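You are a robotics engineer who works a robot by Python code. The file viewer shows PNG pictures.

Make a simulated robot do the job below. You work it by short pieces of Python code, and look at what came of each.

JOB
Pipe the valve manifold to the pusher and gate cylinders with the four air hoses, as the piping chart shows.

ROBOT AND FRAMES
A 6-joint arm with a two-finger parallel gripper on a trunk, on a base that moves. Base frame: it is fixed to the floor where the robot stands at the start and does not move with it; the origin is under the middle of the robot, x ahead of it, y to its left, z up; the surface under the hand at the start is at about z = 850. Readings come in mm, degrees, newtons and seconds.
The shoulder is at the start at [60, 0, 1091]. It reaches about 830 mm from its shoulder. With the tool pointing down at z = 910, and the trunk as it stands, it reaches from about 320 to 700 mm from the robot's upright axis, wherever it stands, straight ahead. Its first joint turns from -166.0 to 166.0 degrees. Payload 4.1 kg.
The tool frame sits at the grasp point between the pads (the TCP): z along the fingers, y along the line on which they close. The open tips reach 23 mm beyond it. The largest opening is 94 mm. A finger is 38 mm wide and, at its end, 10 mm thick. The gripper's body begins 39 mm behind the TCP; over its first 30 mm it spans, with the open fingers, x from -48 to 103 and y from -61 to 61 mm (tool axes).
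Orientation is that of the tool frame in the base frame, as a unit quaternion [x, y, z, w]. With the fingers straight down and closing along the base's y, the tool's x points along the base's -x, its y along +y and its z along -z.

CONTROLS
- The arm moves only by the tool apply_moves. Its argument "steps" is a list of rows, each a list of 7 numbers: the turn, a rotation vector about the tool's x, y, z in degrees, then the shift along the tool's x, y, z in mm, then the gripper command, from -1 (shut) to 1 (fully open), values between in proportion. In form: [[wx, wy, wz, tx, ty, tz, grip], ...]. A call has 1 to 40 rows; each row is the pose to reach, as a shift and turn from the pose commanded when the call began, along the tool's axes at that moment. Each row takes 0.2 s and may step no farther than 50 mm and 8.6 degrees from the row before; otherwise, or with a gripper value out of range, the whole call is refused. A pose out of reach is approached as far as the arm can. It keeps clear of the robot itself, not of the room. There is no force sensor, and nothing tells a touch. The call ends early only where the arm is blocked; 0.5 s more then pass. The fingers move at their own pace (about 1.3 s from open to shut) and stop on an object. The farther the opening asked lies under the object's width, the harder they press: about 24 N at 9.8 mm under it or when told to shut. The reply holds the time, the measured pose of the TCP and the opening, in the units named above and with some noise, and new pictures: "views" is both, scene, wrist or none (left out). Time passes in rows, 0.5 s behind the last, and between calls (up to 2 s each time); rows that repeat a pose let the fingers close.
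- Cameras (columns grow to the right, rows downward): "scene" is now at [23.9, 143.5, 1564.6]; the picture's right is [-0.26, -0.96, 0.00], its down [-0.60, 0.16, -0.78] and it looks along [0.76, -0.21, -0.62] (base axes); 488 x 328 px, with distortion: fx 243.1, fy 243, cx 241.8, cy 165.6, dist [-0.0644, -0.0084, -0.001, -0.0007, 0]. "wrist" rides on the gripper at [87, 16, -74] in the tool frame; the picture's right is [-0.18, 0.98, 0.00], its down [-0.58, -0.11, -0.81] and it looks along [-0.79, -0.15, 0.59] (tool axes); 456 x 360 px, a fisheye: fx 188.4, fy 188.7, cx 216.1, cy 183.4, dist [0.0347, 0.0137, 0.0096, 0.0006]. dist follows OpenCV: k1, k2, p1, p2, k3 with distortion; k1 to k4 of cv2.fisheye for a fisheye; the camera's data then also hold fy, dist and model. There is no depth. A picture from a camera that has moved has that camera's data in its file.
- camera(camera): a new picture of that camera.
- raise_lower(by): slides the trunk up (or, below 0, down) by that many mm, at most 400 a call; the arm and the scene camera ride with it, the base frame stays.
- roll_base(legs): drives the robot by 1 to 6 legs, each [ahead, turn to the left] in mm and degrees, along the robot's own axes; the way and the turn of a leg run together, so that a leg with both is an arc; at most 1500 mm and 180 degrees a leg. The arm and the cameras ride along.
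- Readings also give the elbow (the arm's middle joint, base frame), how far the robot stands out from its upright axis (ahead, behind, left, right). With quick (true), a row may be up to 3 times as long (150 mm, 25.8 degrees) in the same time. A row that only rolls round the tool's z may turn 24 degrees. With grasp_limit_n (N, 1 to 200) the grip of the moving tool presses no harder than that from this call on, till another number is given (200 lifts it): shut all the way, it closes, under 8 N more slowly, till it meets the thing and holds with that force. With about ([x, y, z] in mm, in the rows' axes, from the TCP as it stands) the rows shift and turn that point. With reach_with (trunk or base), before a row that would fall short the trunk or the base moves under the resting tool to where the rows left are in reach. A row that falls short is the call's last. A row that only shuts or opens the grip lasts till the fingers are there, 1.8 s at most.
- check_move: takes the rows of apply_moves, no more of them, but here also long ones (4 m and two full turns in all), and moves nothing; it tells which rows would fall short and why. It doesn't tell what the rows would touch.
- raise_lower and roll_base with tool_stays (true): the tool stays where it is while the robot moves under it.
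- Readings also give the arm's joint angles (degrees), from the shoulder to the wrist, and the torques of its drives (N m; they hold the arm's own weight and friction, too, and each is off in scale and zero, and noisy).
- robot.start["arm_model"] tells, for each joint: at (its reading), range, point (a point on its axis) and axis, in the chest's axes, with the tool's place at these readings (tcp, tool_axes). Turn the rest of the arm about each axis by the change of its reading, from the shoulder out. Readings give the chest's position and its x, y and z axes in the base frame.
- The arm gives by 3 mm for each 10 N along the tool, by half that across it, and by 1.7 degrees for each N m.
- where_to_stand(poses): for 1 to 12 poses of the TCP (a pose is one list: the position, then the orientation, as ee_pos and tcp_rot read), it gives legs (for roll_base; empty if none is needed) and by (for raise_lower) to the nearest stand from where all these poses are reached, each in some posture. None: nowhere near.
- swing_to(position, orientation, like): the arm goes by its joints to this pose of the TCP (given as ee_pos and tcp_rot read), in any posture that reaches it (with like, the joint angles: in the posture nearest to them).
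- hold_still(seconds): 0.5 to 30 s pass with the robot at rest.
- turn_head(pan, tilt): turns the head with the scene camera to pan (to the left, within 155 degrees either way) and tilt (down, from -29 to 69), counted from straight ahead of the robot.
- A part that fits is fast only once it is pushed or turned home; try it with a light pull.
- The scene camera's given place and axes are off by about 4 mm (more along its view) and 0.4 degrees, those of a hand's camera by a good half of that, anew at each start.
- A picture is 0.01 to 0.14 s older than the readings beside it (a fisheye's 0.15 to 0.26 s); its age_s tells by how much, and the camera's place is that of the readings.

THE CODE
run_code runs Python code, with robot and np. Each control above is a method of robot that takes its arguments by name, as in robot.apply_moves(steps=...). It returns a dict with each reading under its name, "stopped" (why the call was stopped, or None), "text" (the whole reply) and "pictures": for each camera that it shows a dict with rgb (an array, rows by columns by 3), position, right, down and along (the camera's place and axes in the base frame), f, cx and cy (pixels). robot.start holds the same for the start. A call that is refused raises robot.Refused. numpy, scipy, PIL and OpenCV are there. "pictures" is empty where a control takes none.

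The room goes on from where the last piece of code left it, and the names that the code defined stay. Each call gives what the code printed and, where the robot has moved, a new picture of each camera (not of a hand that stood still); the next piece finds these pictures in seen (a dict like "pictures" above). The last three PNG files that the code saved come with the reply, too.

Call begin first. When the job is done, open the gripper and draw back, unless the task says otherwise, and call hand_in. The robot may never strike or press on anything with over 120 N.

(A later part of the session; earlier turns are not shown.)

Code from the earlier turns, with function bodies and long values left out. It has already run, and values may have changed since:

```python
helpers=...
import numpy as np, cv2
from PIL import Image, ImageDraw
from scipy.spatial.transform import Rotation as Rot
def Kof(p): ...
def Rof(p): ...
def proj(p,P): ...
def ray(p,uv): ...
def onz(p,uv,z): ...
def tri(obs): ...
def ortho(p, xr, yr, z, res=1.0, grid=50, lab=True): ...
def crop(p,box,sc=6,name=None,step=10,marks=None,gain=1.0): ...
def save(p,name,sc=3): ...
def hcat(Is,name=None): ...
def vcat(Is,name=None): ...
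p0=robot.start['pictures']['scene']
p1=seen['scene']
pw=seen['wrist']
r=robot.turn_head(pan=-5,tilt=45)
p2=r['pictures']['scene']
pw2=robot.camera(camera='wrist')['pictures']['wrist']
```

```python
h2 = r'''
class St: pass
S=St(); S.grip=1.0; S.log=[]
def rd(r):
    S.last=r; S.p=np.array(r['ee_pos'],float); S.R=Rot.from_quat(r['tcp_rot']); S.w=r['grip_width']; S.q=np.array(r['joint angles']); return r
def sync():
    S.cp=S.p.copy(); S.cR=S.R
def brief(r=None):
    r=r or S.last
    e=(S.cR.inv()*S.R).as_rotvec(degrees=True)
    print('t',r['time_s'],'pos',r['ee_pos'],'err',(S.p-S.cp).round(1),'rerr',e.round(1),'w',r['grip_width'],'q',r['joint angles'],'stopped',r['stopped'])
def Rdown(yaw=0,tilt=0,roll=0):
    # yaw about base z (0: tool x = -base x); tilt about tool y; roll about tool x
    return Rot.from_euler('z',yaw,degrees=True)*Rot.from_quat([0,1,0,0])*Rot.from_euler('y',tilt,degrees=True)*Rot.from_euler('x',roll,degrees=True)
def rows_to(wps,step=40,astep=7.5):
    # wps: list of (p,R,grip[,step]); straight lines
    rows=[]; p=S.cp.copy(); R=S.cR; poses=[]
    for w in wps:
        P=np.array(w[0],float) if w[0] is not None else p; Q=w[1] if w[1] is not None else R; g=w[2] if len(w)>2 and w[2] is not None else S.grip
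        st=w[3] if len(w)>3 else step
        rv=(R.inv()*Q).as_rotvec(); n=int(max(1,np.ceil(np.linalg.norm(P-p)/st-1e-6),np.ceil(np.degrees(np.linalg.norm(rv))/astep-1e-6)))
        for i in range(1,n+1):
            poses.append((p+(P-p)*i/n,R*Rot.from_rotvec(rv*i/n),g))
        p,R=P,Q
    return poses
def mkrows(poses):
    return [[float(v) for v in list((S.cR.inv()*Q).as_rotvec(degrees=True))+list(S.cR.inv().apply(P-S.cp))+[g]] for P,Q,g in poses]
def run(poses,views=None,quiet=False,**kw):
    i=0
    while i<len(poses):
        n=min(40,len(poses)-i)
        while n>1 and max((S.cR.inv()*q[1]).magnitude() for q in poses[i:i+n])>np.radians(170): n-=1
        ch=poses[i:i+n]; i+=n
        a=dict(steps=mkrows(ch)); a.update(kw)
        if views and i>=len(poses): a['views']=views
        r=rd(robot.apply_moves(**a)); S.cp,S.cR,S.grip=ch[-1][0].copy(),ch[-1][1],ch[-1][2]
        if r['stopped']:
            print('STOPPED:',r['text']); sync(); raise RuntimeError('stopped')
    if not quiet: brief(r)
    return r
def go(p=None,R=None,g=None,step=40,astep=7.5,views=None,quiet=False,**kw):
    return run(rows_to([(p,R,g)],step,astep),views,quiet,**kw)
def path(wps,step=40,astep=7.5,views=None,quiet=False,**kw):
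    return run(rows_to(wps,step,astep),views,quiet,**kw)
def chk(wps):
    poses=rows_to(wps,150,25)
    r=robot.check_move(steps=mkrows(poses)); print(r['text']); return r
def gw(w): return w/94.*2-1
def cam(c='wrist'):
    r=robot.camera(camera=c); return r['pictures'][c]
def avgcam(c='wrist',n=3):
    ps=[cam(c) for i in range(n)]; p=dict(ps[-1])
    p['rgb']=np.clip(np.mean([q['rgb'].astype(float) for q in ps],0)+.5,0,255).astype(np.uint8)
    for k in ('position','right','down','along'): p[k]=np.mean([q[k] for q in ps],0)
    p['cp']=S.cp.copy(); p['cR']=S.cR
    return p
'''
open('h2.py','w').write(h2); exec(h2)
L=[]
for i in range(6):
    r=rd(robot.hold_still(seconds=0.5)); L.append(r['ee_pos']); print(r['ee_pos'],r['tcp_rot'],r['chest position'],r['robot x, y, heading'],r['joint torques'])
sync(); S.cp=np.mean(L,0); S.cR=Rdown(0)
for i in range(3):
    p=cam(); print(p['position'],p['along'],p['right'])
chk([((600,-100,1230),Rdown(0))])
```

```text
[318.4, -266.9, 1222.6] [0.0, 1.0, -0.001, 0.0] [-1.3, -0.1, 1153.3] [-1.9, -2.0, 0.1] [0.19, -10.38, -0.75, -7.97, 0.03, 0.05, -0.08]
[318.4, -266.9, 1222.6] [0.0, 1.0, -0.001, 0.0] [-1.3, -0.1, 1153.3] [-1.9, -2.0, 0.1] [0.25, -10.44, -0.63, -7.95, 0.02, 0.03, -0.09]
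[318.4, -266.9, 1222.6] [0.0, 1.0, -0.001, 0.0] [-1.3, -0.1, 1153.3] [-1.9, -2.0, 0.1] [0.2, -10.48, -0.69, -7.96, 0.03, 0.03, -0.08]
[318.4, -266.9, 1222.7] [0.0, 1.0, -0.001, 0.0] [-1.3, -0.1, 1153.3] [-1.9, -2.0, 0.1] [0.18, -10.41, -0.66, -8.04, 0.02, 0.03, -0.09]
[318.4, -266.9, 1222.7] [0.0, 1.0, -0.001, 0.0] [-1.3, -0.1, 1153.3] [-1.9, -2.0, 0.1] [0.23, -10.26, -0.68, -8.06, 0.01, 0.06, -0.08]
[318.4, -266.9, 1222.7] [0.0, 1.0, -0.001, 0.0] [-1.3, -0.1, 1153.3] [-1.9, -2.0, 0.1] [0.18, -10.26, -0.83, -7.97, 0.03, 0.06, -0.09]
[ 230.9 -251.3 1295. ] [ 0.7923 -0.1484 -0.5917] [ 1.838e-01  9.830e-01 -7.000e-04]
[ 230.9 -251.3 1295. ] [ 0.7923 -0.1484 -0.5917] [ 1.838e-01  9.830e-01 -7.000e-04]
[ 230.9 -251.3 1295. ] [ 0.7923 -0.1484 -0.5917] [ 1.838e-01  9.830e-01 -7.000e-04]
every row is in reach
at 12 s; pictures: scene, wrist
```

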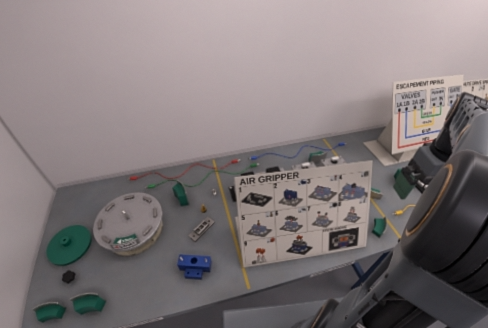

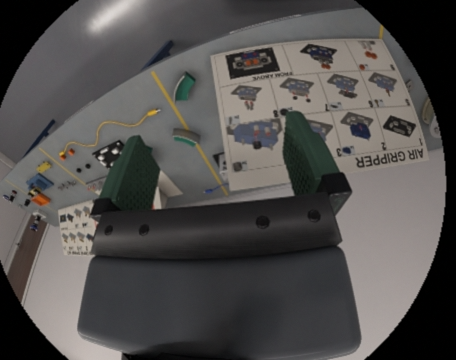

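```python
go((620,-100,1230),Rdown(0))
w1=avgcam(); save(w1,'a.png',3)
ortho(w1,(450,950),(-450,300),860,0.5,50).save('b.png')
```

```text
t 14.8 pos [618.6, -105.9, 1229.3] err [-1.4 -5.9 -0.7] rerr [0.1 0.1 0. ] w 94.1 q [10.7, 41.3, 0.0, 47.7, 0.0, 91.1, -10.7] stopped None
at 15 s; pictures: scene, wrist, a.png, b.png
```

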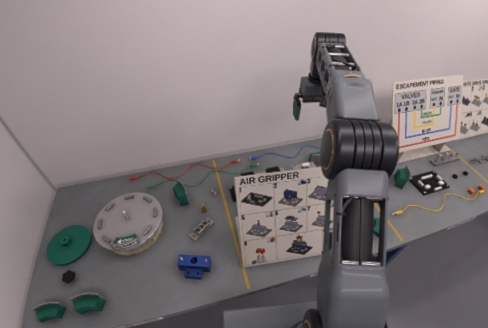

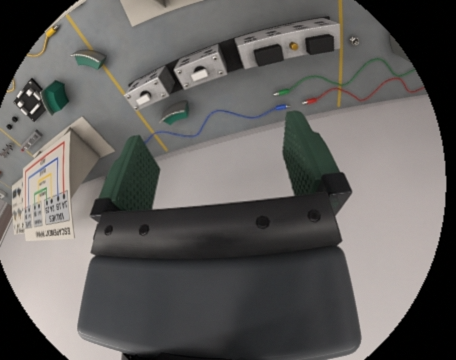

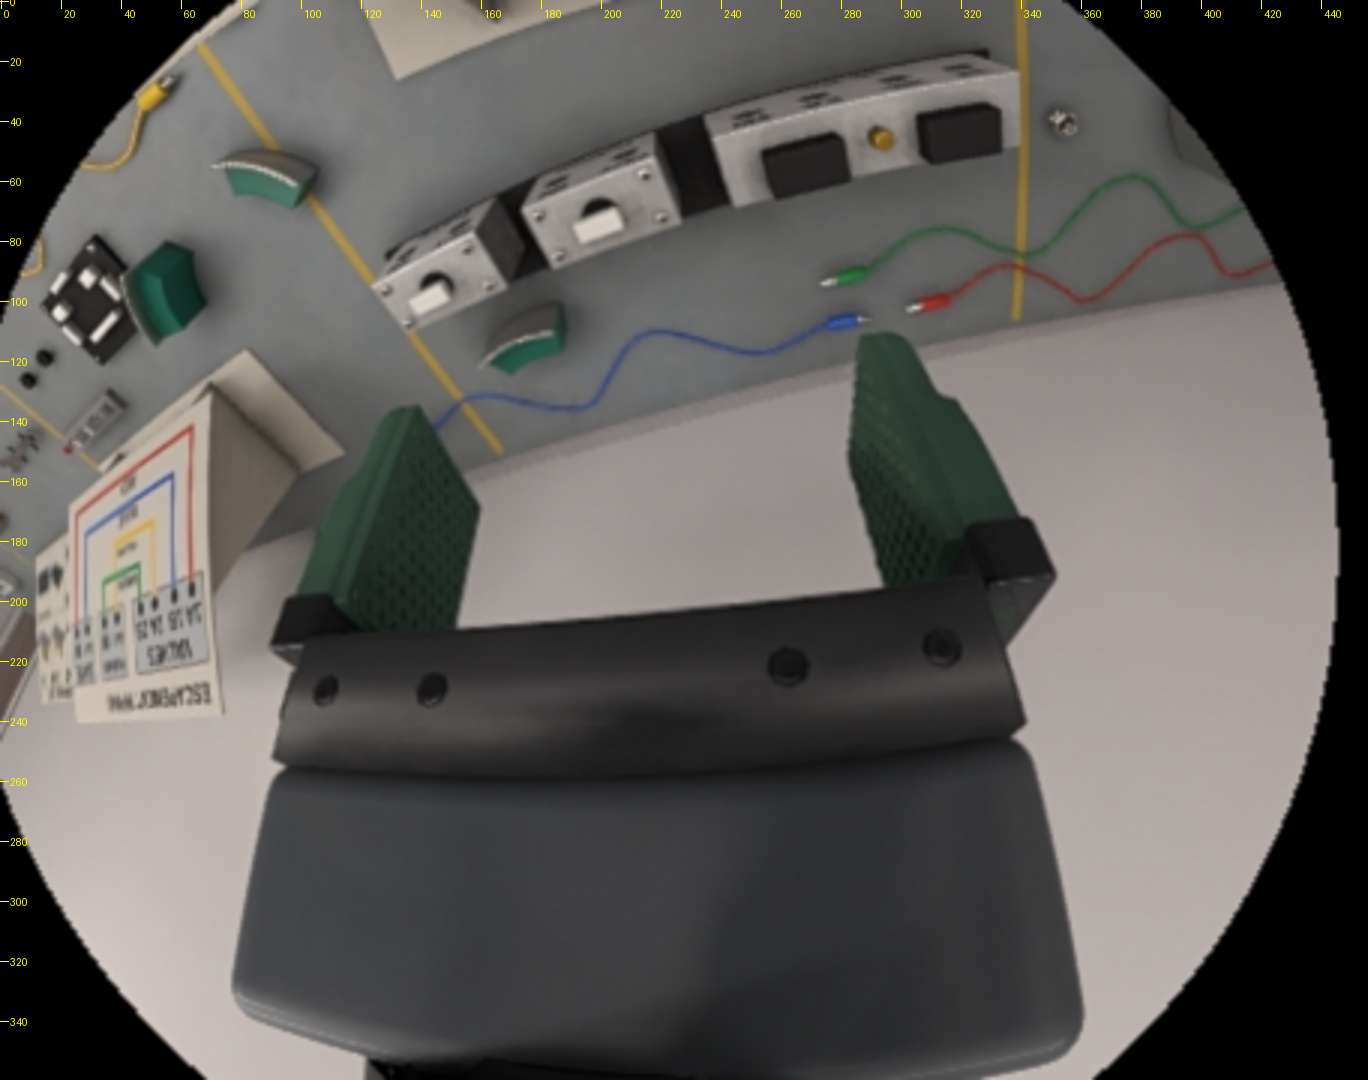

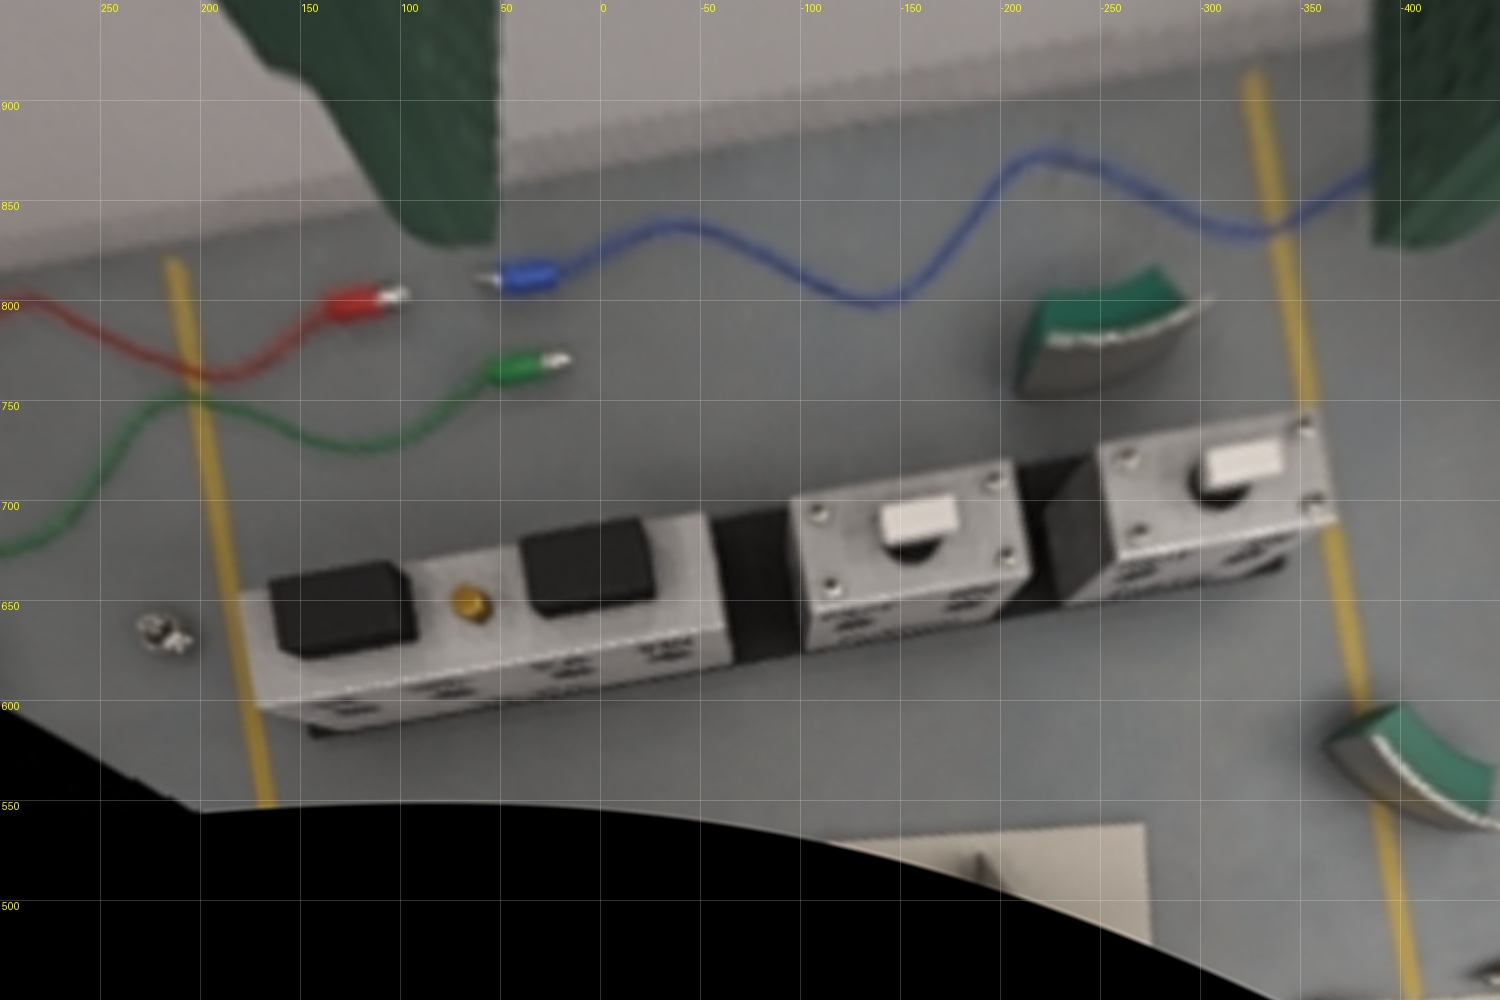

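```python
r=rd(robot.hold_still(seconds=0.5)); brief(); print(w1['position'], S.p+S.R.apply([87,16,-74]))
r=robot.turn_head(pan=-38,tilt=32); p3=avgcam('scene',4)
crop(p3,(180,90,330,220),9,'a.png')
```

```text
t 15.3 pos [618.6, -106.1, 1229.4] err [-1.4 -6.1 -0.6] rerr [0.1 0.  0. ] w 94.1 q [10.7, 41.2, 0.0, 47.8, 0.0, 91.0, -10.7] stopped None
[ 531.5  -88.1 1303.2] [ 531.6         -89.95203215 1303.36785203]
at 17 s; pictures: scene, wrist, a.png
```

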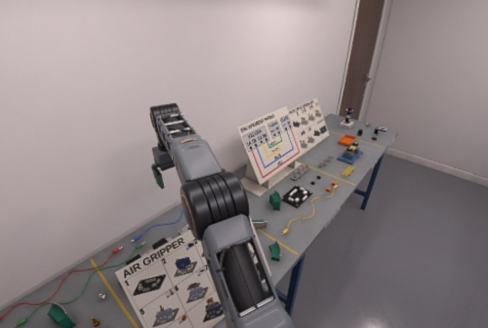

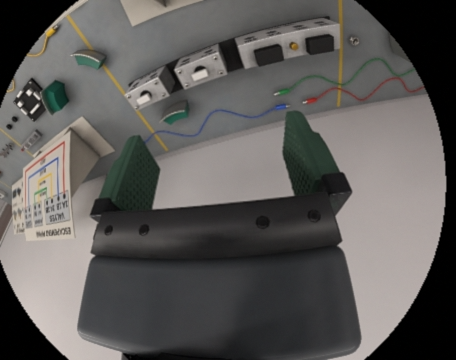

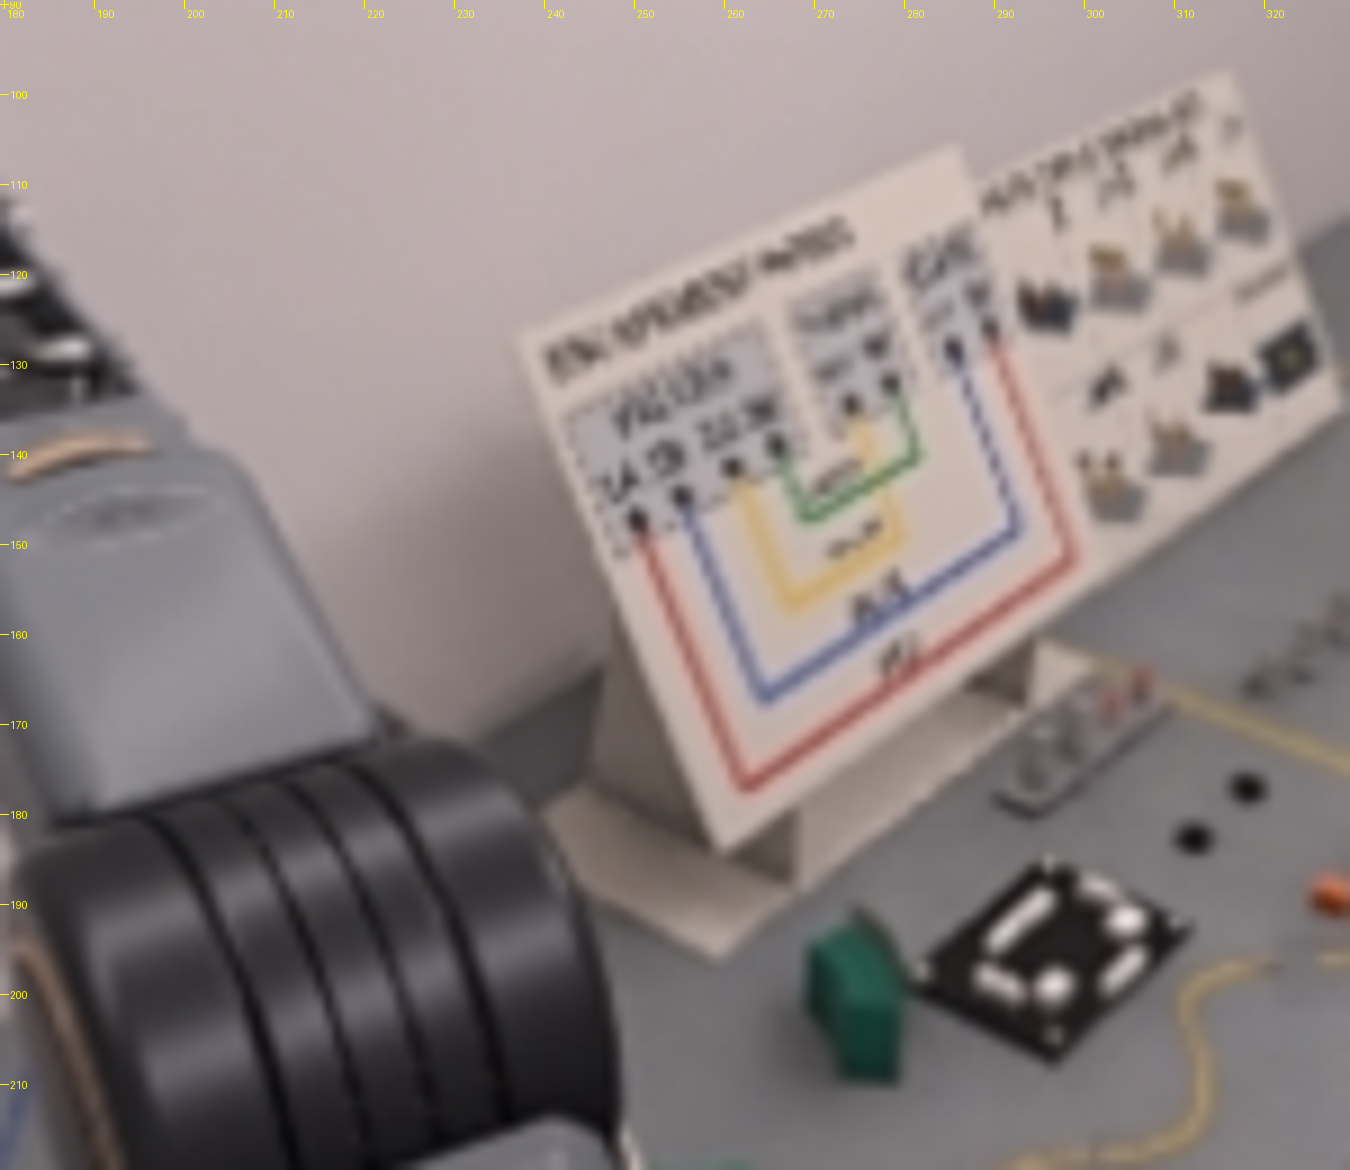

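```python
chk([((580,-100,1230),Rdown(0,30))])
go((580,-100,1230),Rdown(0,30))
w2=avgcam(); save(w2,'a.png',3)
ortho(w2,(300,950),(-450,300),850,0.5,50).save('b.png')
print(w2['position'], S.p+S.R.apply([87,16,-74]))
```

```text
would fall short: row 2 (row 2: joint 5 at its end (1 is at the shoulder); short by 14.0 mm and 12.0 degrees; no clear posture reaches the last pose from here; it does with the base 100.0 mm ahead and 0.0 to the left; it does with the tool turned by [0.0, -30.0, 0.0] degrees about the base axes; with reach_with the robot looks for a place from which the rows are in reach)
t 17.7 pos [593.2, -102.4, 1230.0] err [13.2 -2.4  0. ] rerr [  0.2 -11.6   0.2] w 94.1 q [9.8, 51.8, 0.0, 31.3, -3.6, 115.0, -10.7] stopped None
[ 533.3  -85.1 1327.4] [ 534.05466916  -85.90415794 1327.62539134]
at 18 s; pictures: scene, wrist, a.png, b.png
```

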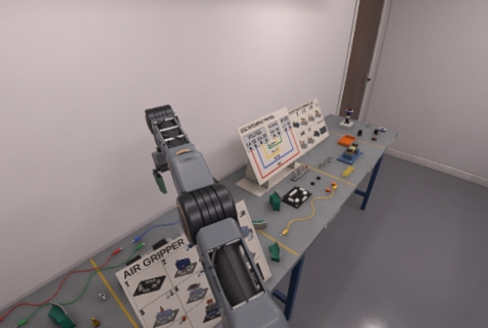

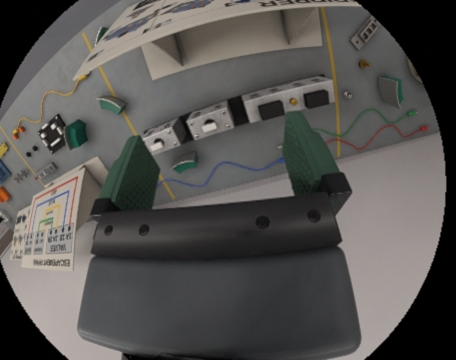

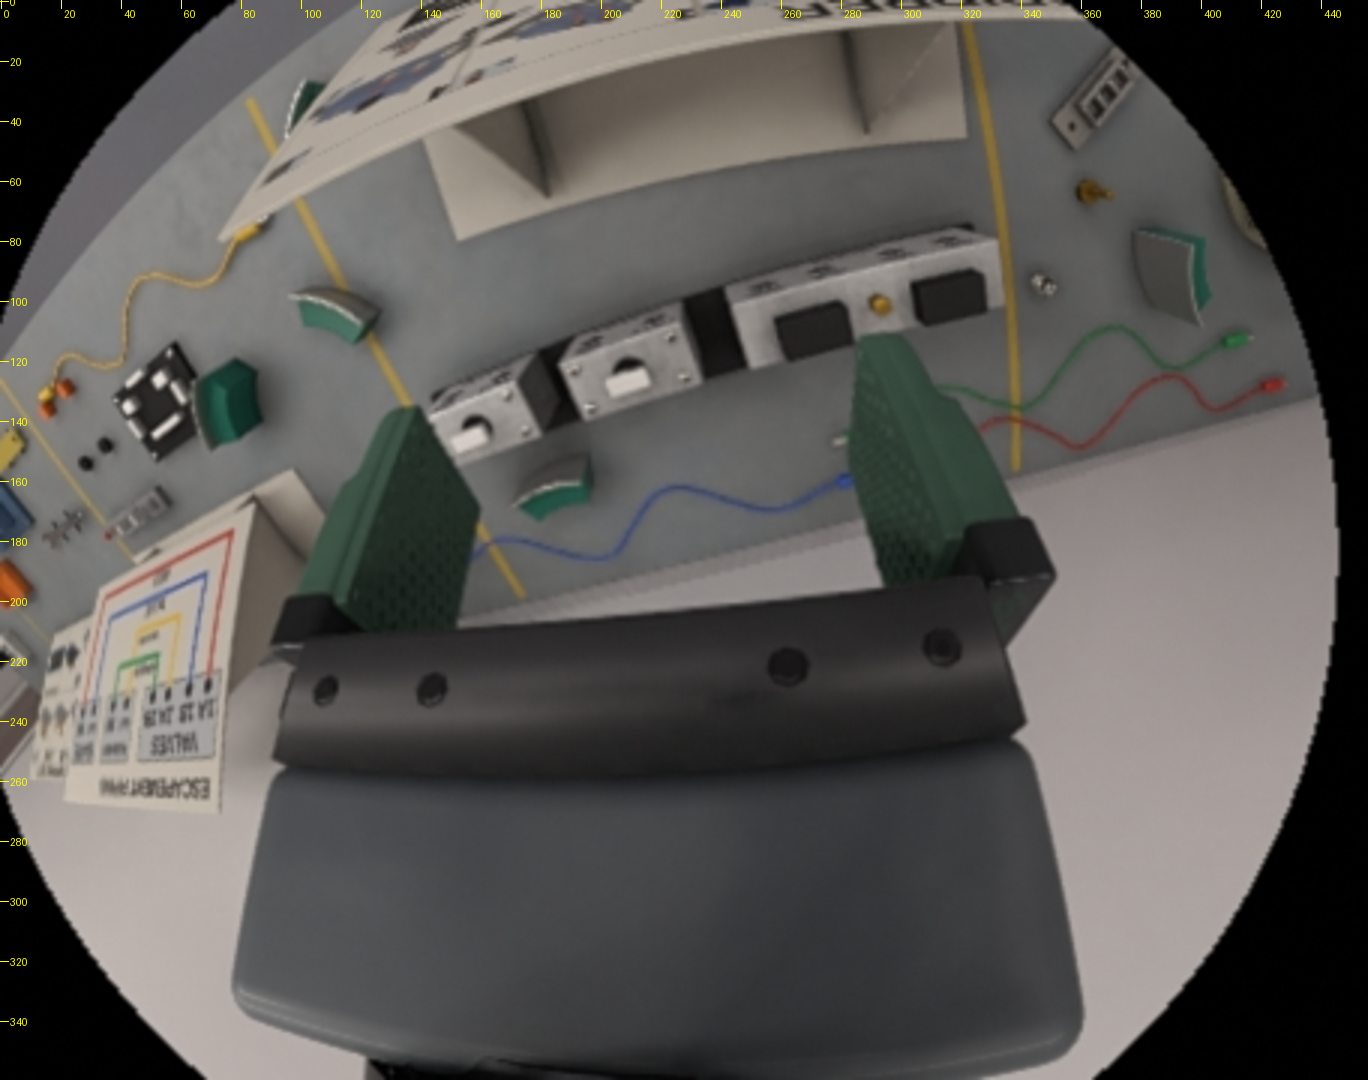

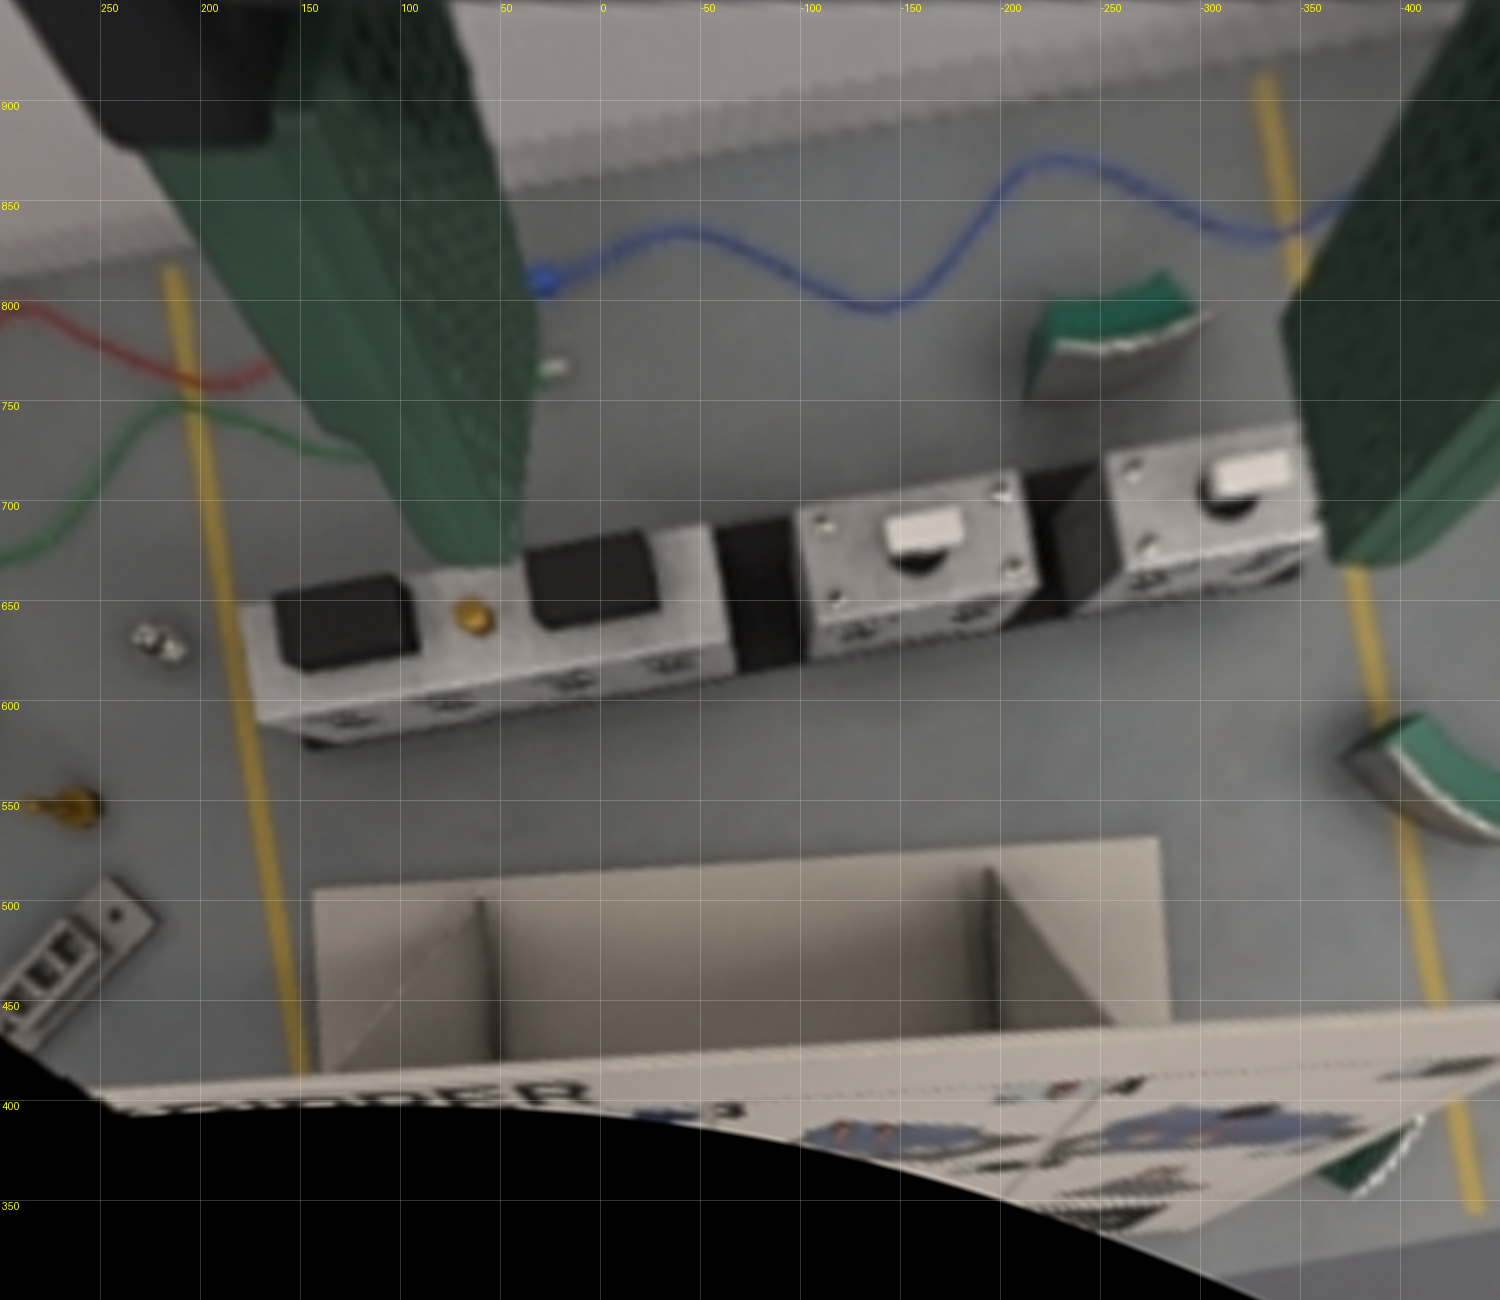

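```python
sync()
go((560,-60,1240),Rdown(0,0))
r=robot.turn_head(pan=-65,tilt=28); p4=avgcam('scene',4)
ortho(p4,(250,1350),(-2500,-300),850,1.25,100).save('a.png')
ims=[]
for pan,tilt in [(-110,30),(-155,35),(155,35),(95,40)]:
    r=robot.turn_head(pan=pan,tilt=tilt)
    ims.append(r['pictures']['scene']['rgb'])
M=np.vstack([np.hstack(ims[:2]),np.hstack(ims[2:])])
Image.fromarray(M).resize((M.shape[1]*2,M.shape[0]*2),Image.LANCZOS).save('b.png')
save(p4,'c.png',4)
```

```text
t 18.9 pos [558.1, -58.1, 1238.3] err [-1.9  1.9 -1.7] rerr [-0.1  0.1 -0. ] w 94.1 q [6.7, 24.8, 0.0, 73.0, 0.1, 82.3, -6.8] stopped None
at 30 s; pictures: scene, wrist, a.png, b.png, c.png
```

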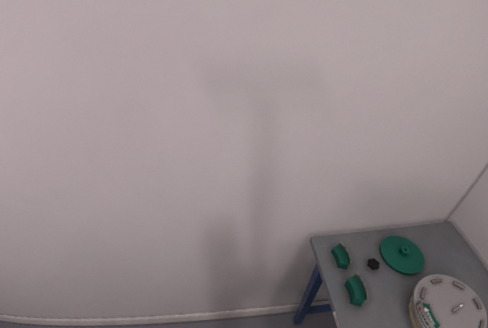

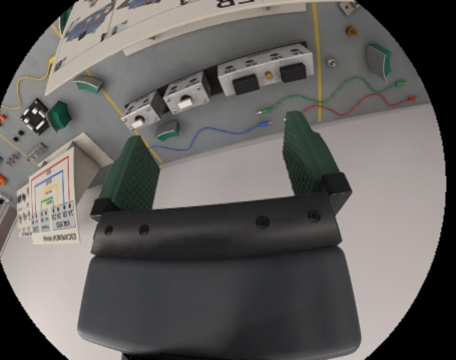

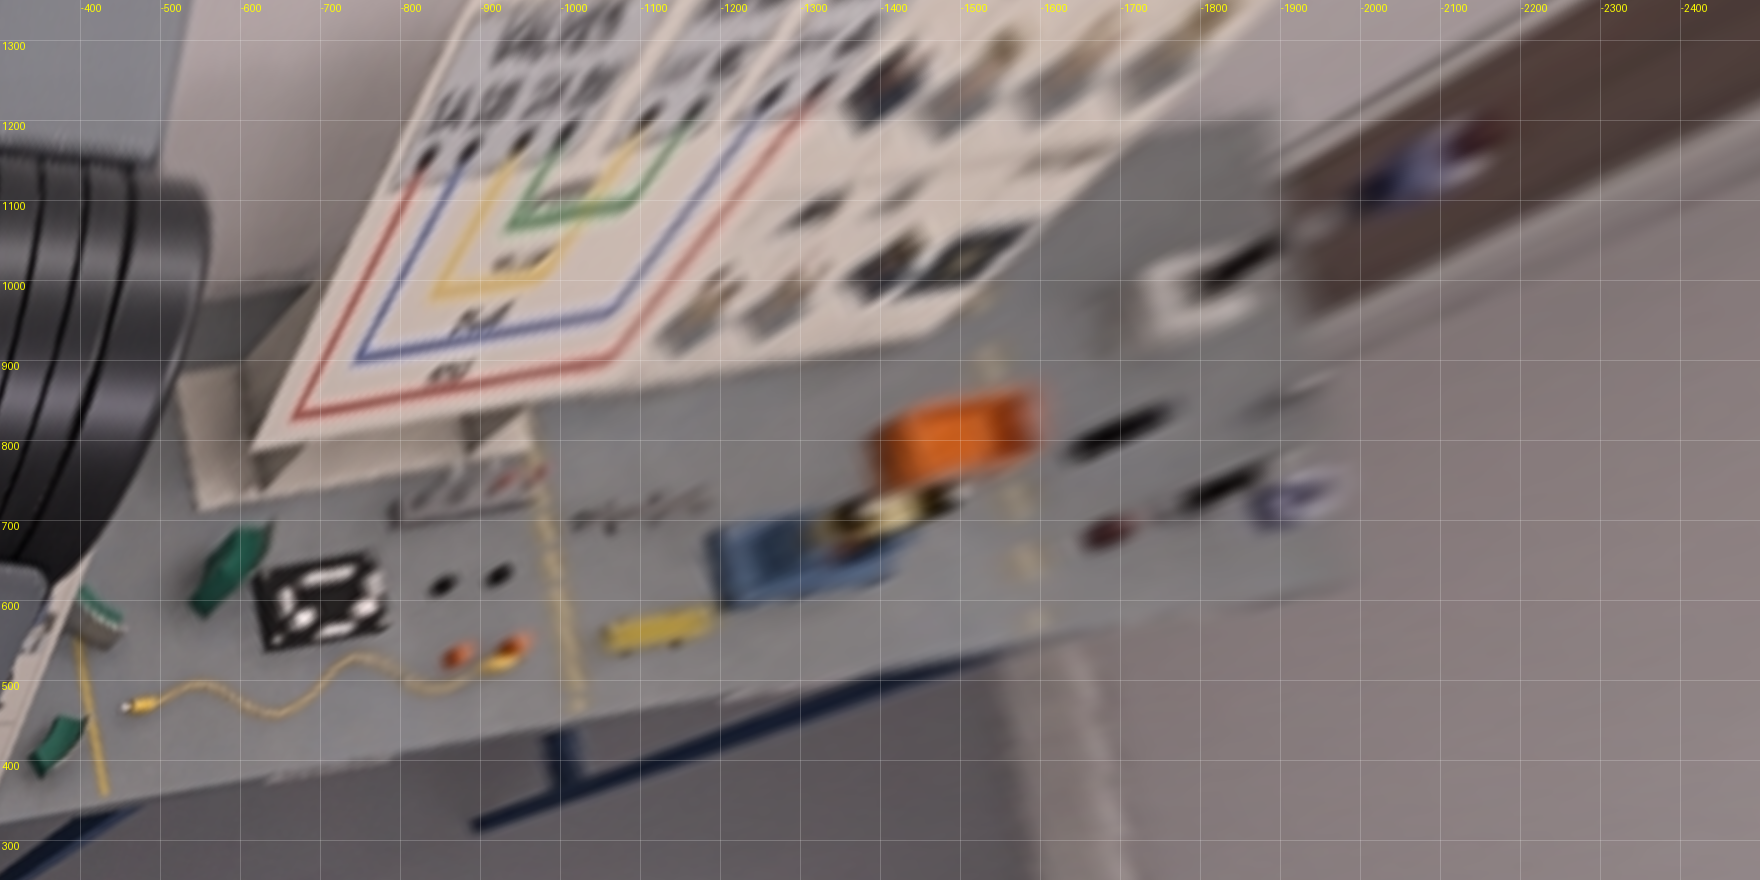

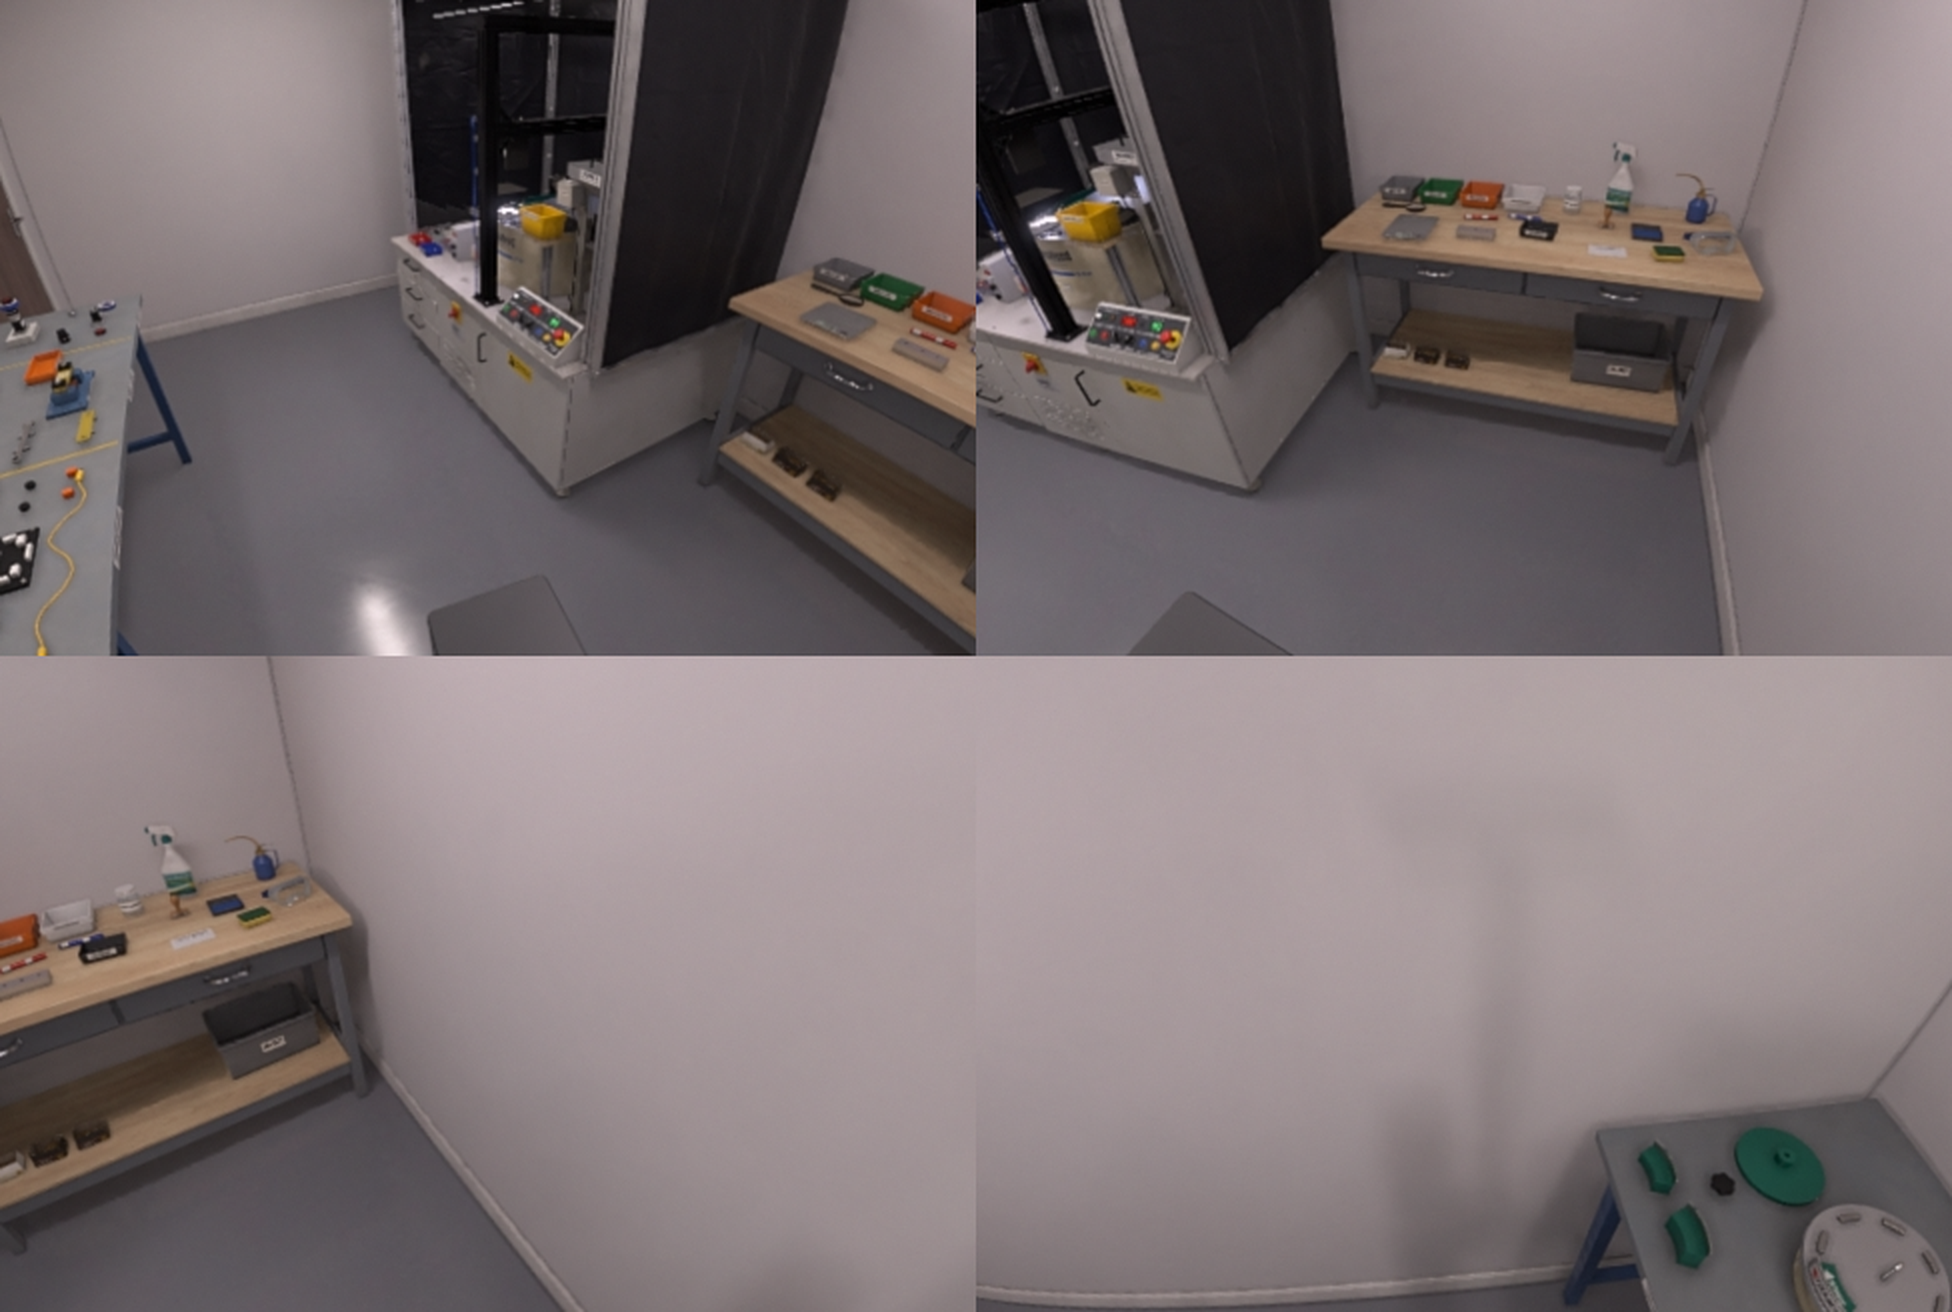

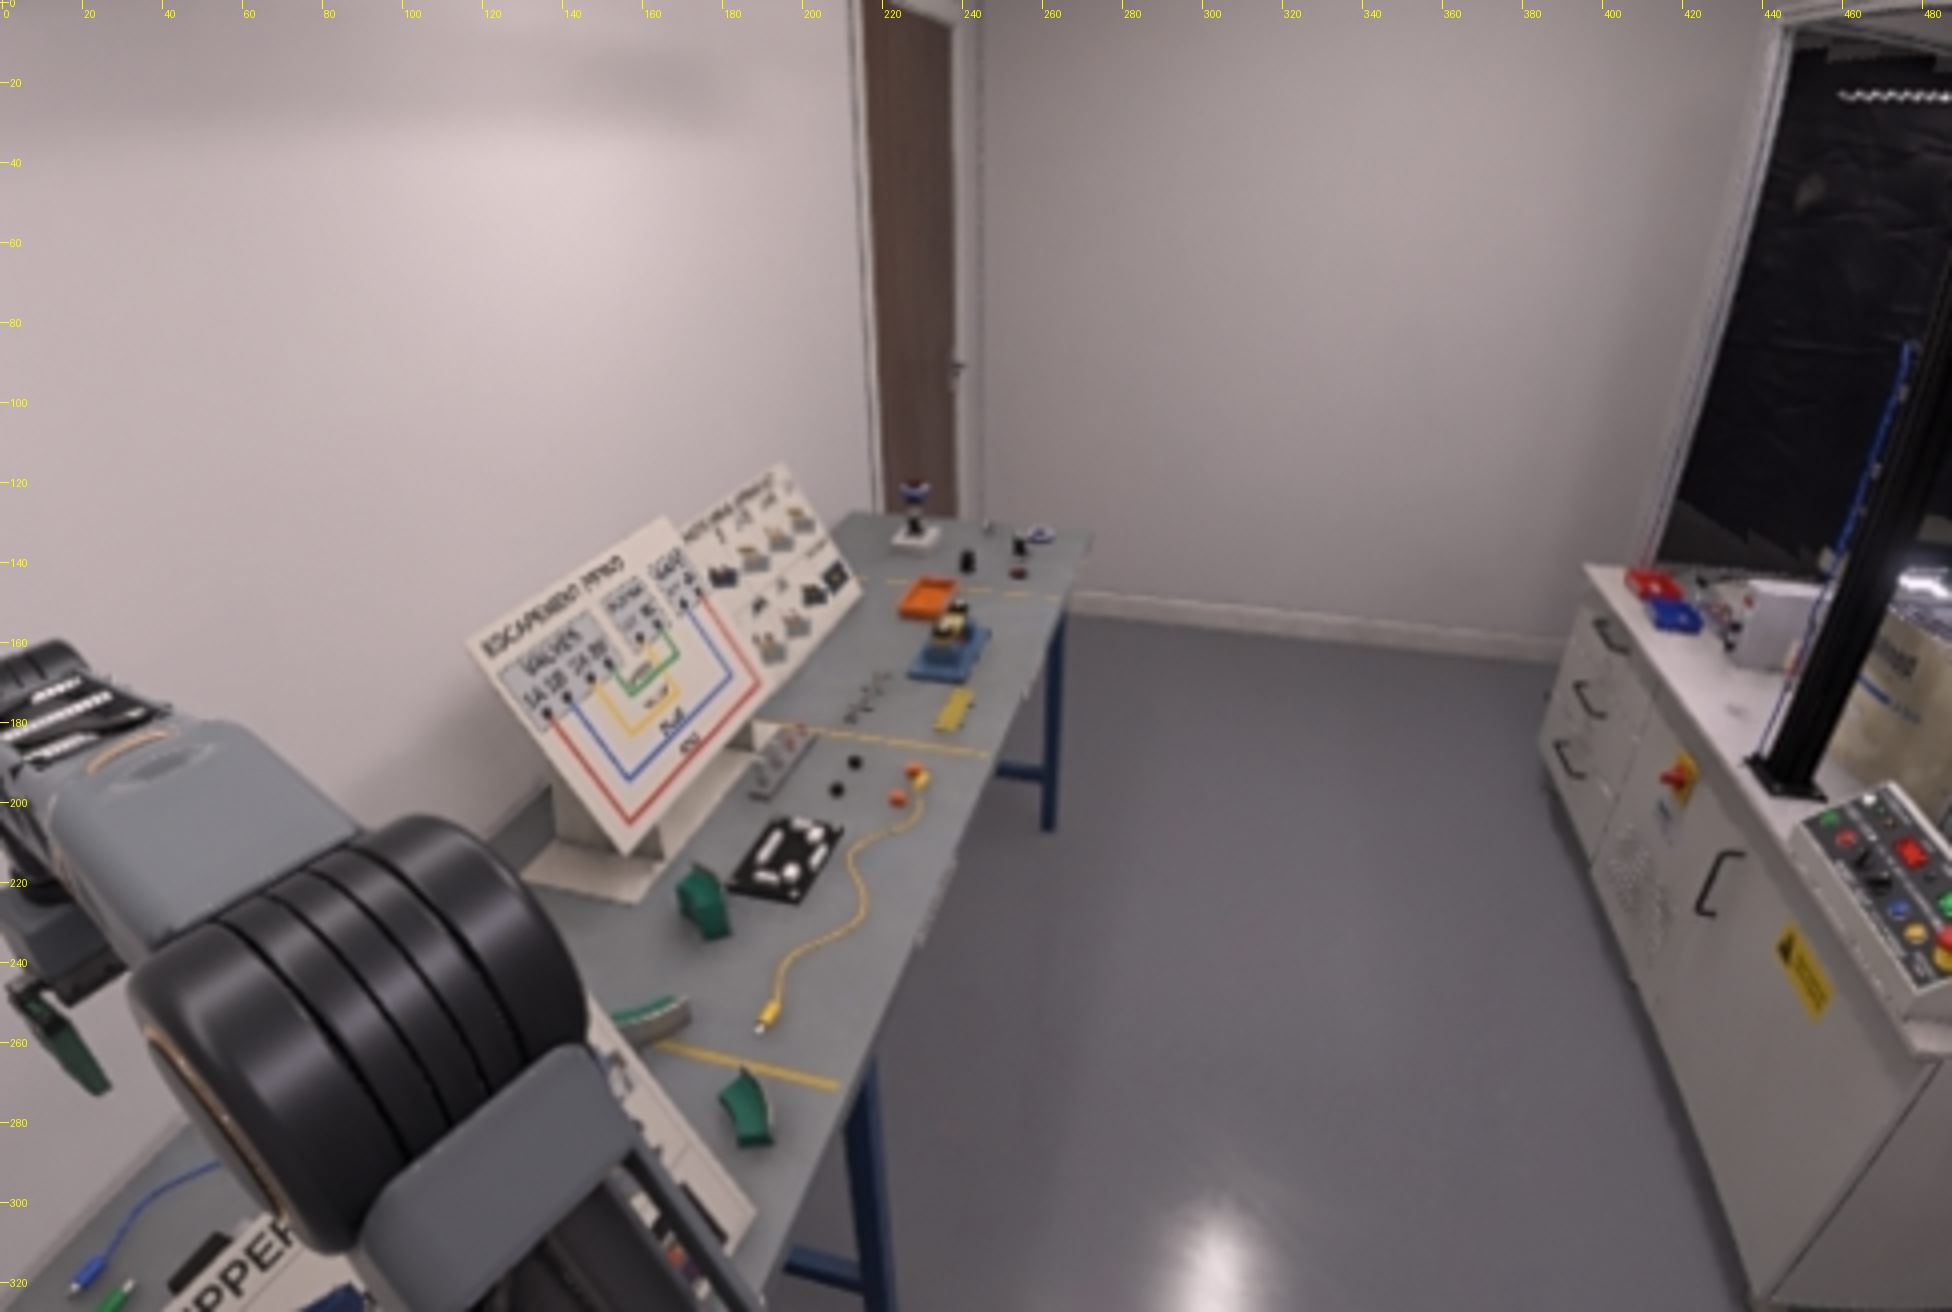

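```python
robot.turn_head(pan=0,tilt=48)
A=np.array([560,-60,1240.]); res=[]
def shift(a,b,box):
    x0,y0,x1,y1=box
    ga=cv2.cvtColor(a['rgb'],cv2.COLOR_RGB2GRAY).astype(np.float32); gb=cv2.cvtColor(b['rgb'],cv2.COLOR_RGB2GRAY).astype(np.float32)
    W=np.array([[1,0,x0],[0,1,y0]],np.float32)
    cc,W=cv2.findTransformECC(ga[y0:y1,x0:x1],gb,W,cv2.MOTION_TRANSLATION,(3,100,1e-6),None,3)
    return np.round([W[0,2]-x0,W[1,2]-y0],2)
for d in [(0,40,0),(0,-40,0),(40,0,0),(-40,0,0),(0,0,40),(0,0,-30),(0,5,0),(0,-5,0)]:
    go(A+d,quiet=True); go(A,quiet=True); rd(robot.hold_still(seconds=0.5)); p=avgcam(n=2); res.append(p)
    print(d,(S.p-A).round(1),p['position'],S.q,shift(res[0],p,(160,55,290,108)))
```

```text
(0, 40, 0) [-0.4  2.2 -4.1] [ 472.3  -42.  1312.2] [ 6.7 25.   0.  72.9  0.1 82.3 -6.7] [ 0.01 -0.01]
(0, -40, 0) [-3.4  1.7 -1.5] [ 469.7  -41.2 1313.2] [ 6.7 24.5  0.  73.2  0.1 82.3 -6.7] [-0.25  0.53]
(40, 0, 0) [ 0.1  3.1 -1.4] [ 471.9  -39.4 1313. ] [ 6.5 24.9  0.  72.6  0.1 82.5 -6.6] [-0.64 -0.27]
(-40, 0, 0) [ 2.5  4.2 -2.3] [ 474.2  -39.2 1312. ] [ 6.5 25.5  0.  71.9  0.1 82.7 -6.5] [-0.98 -1.15]
(0, 0, 40) [ 2.6  6.  -0.5] [ 473.7  -38.4 1311.7] [ 6.2 25.6  0.  71.7  0.1 82.8 -6.2] [-2.22 -1.27]
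(0, 0, -30) [ 2.7  2.6 -1.9] [ 474.7  -39.4 1311.8] [ 6.5 25.5  0.  71.9  0.1 82.7 -6.5] [-1.11 -1.22]
(0, 5, 0) [ 0.3  1.7 -1.6] [ 471.2  -41.  1311.8] [ 6.7 25.1  0.  72.4  0.1 82.7 -6.7] [-0.17 -0.57]
(0, -5, 0) [-0.7  0.2 -2.3] [ 471.9  -43.4 1312.4] [ 6.7 25.   0.  72.7  0.1 82.5 -6.8] [ 0.19 -0.27]
at 46 s; pictures: scene, wrist
```

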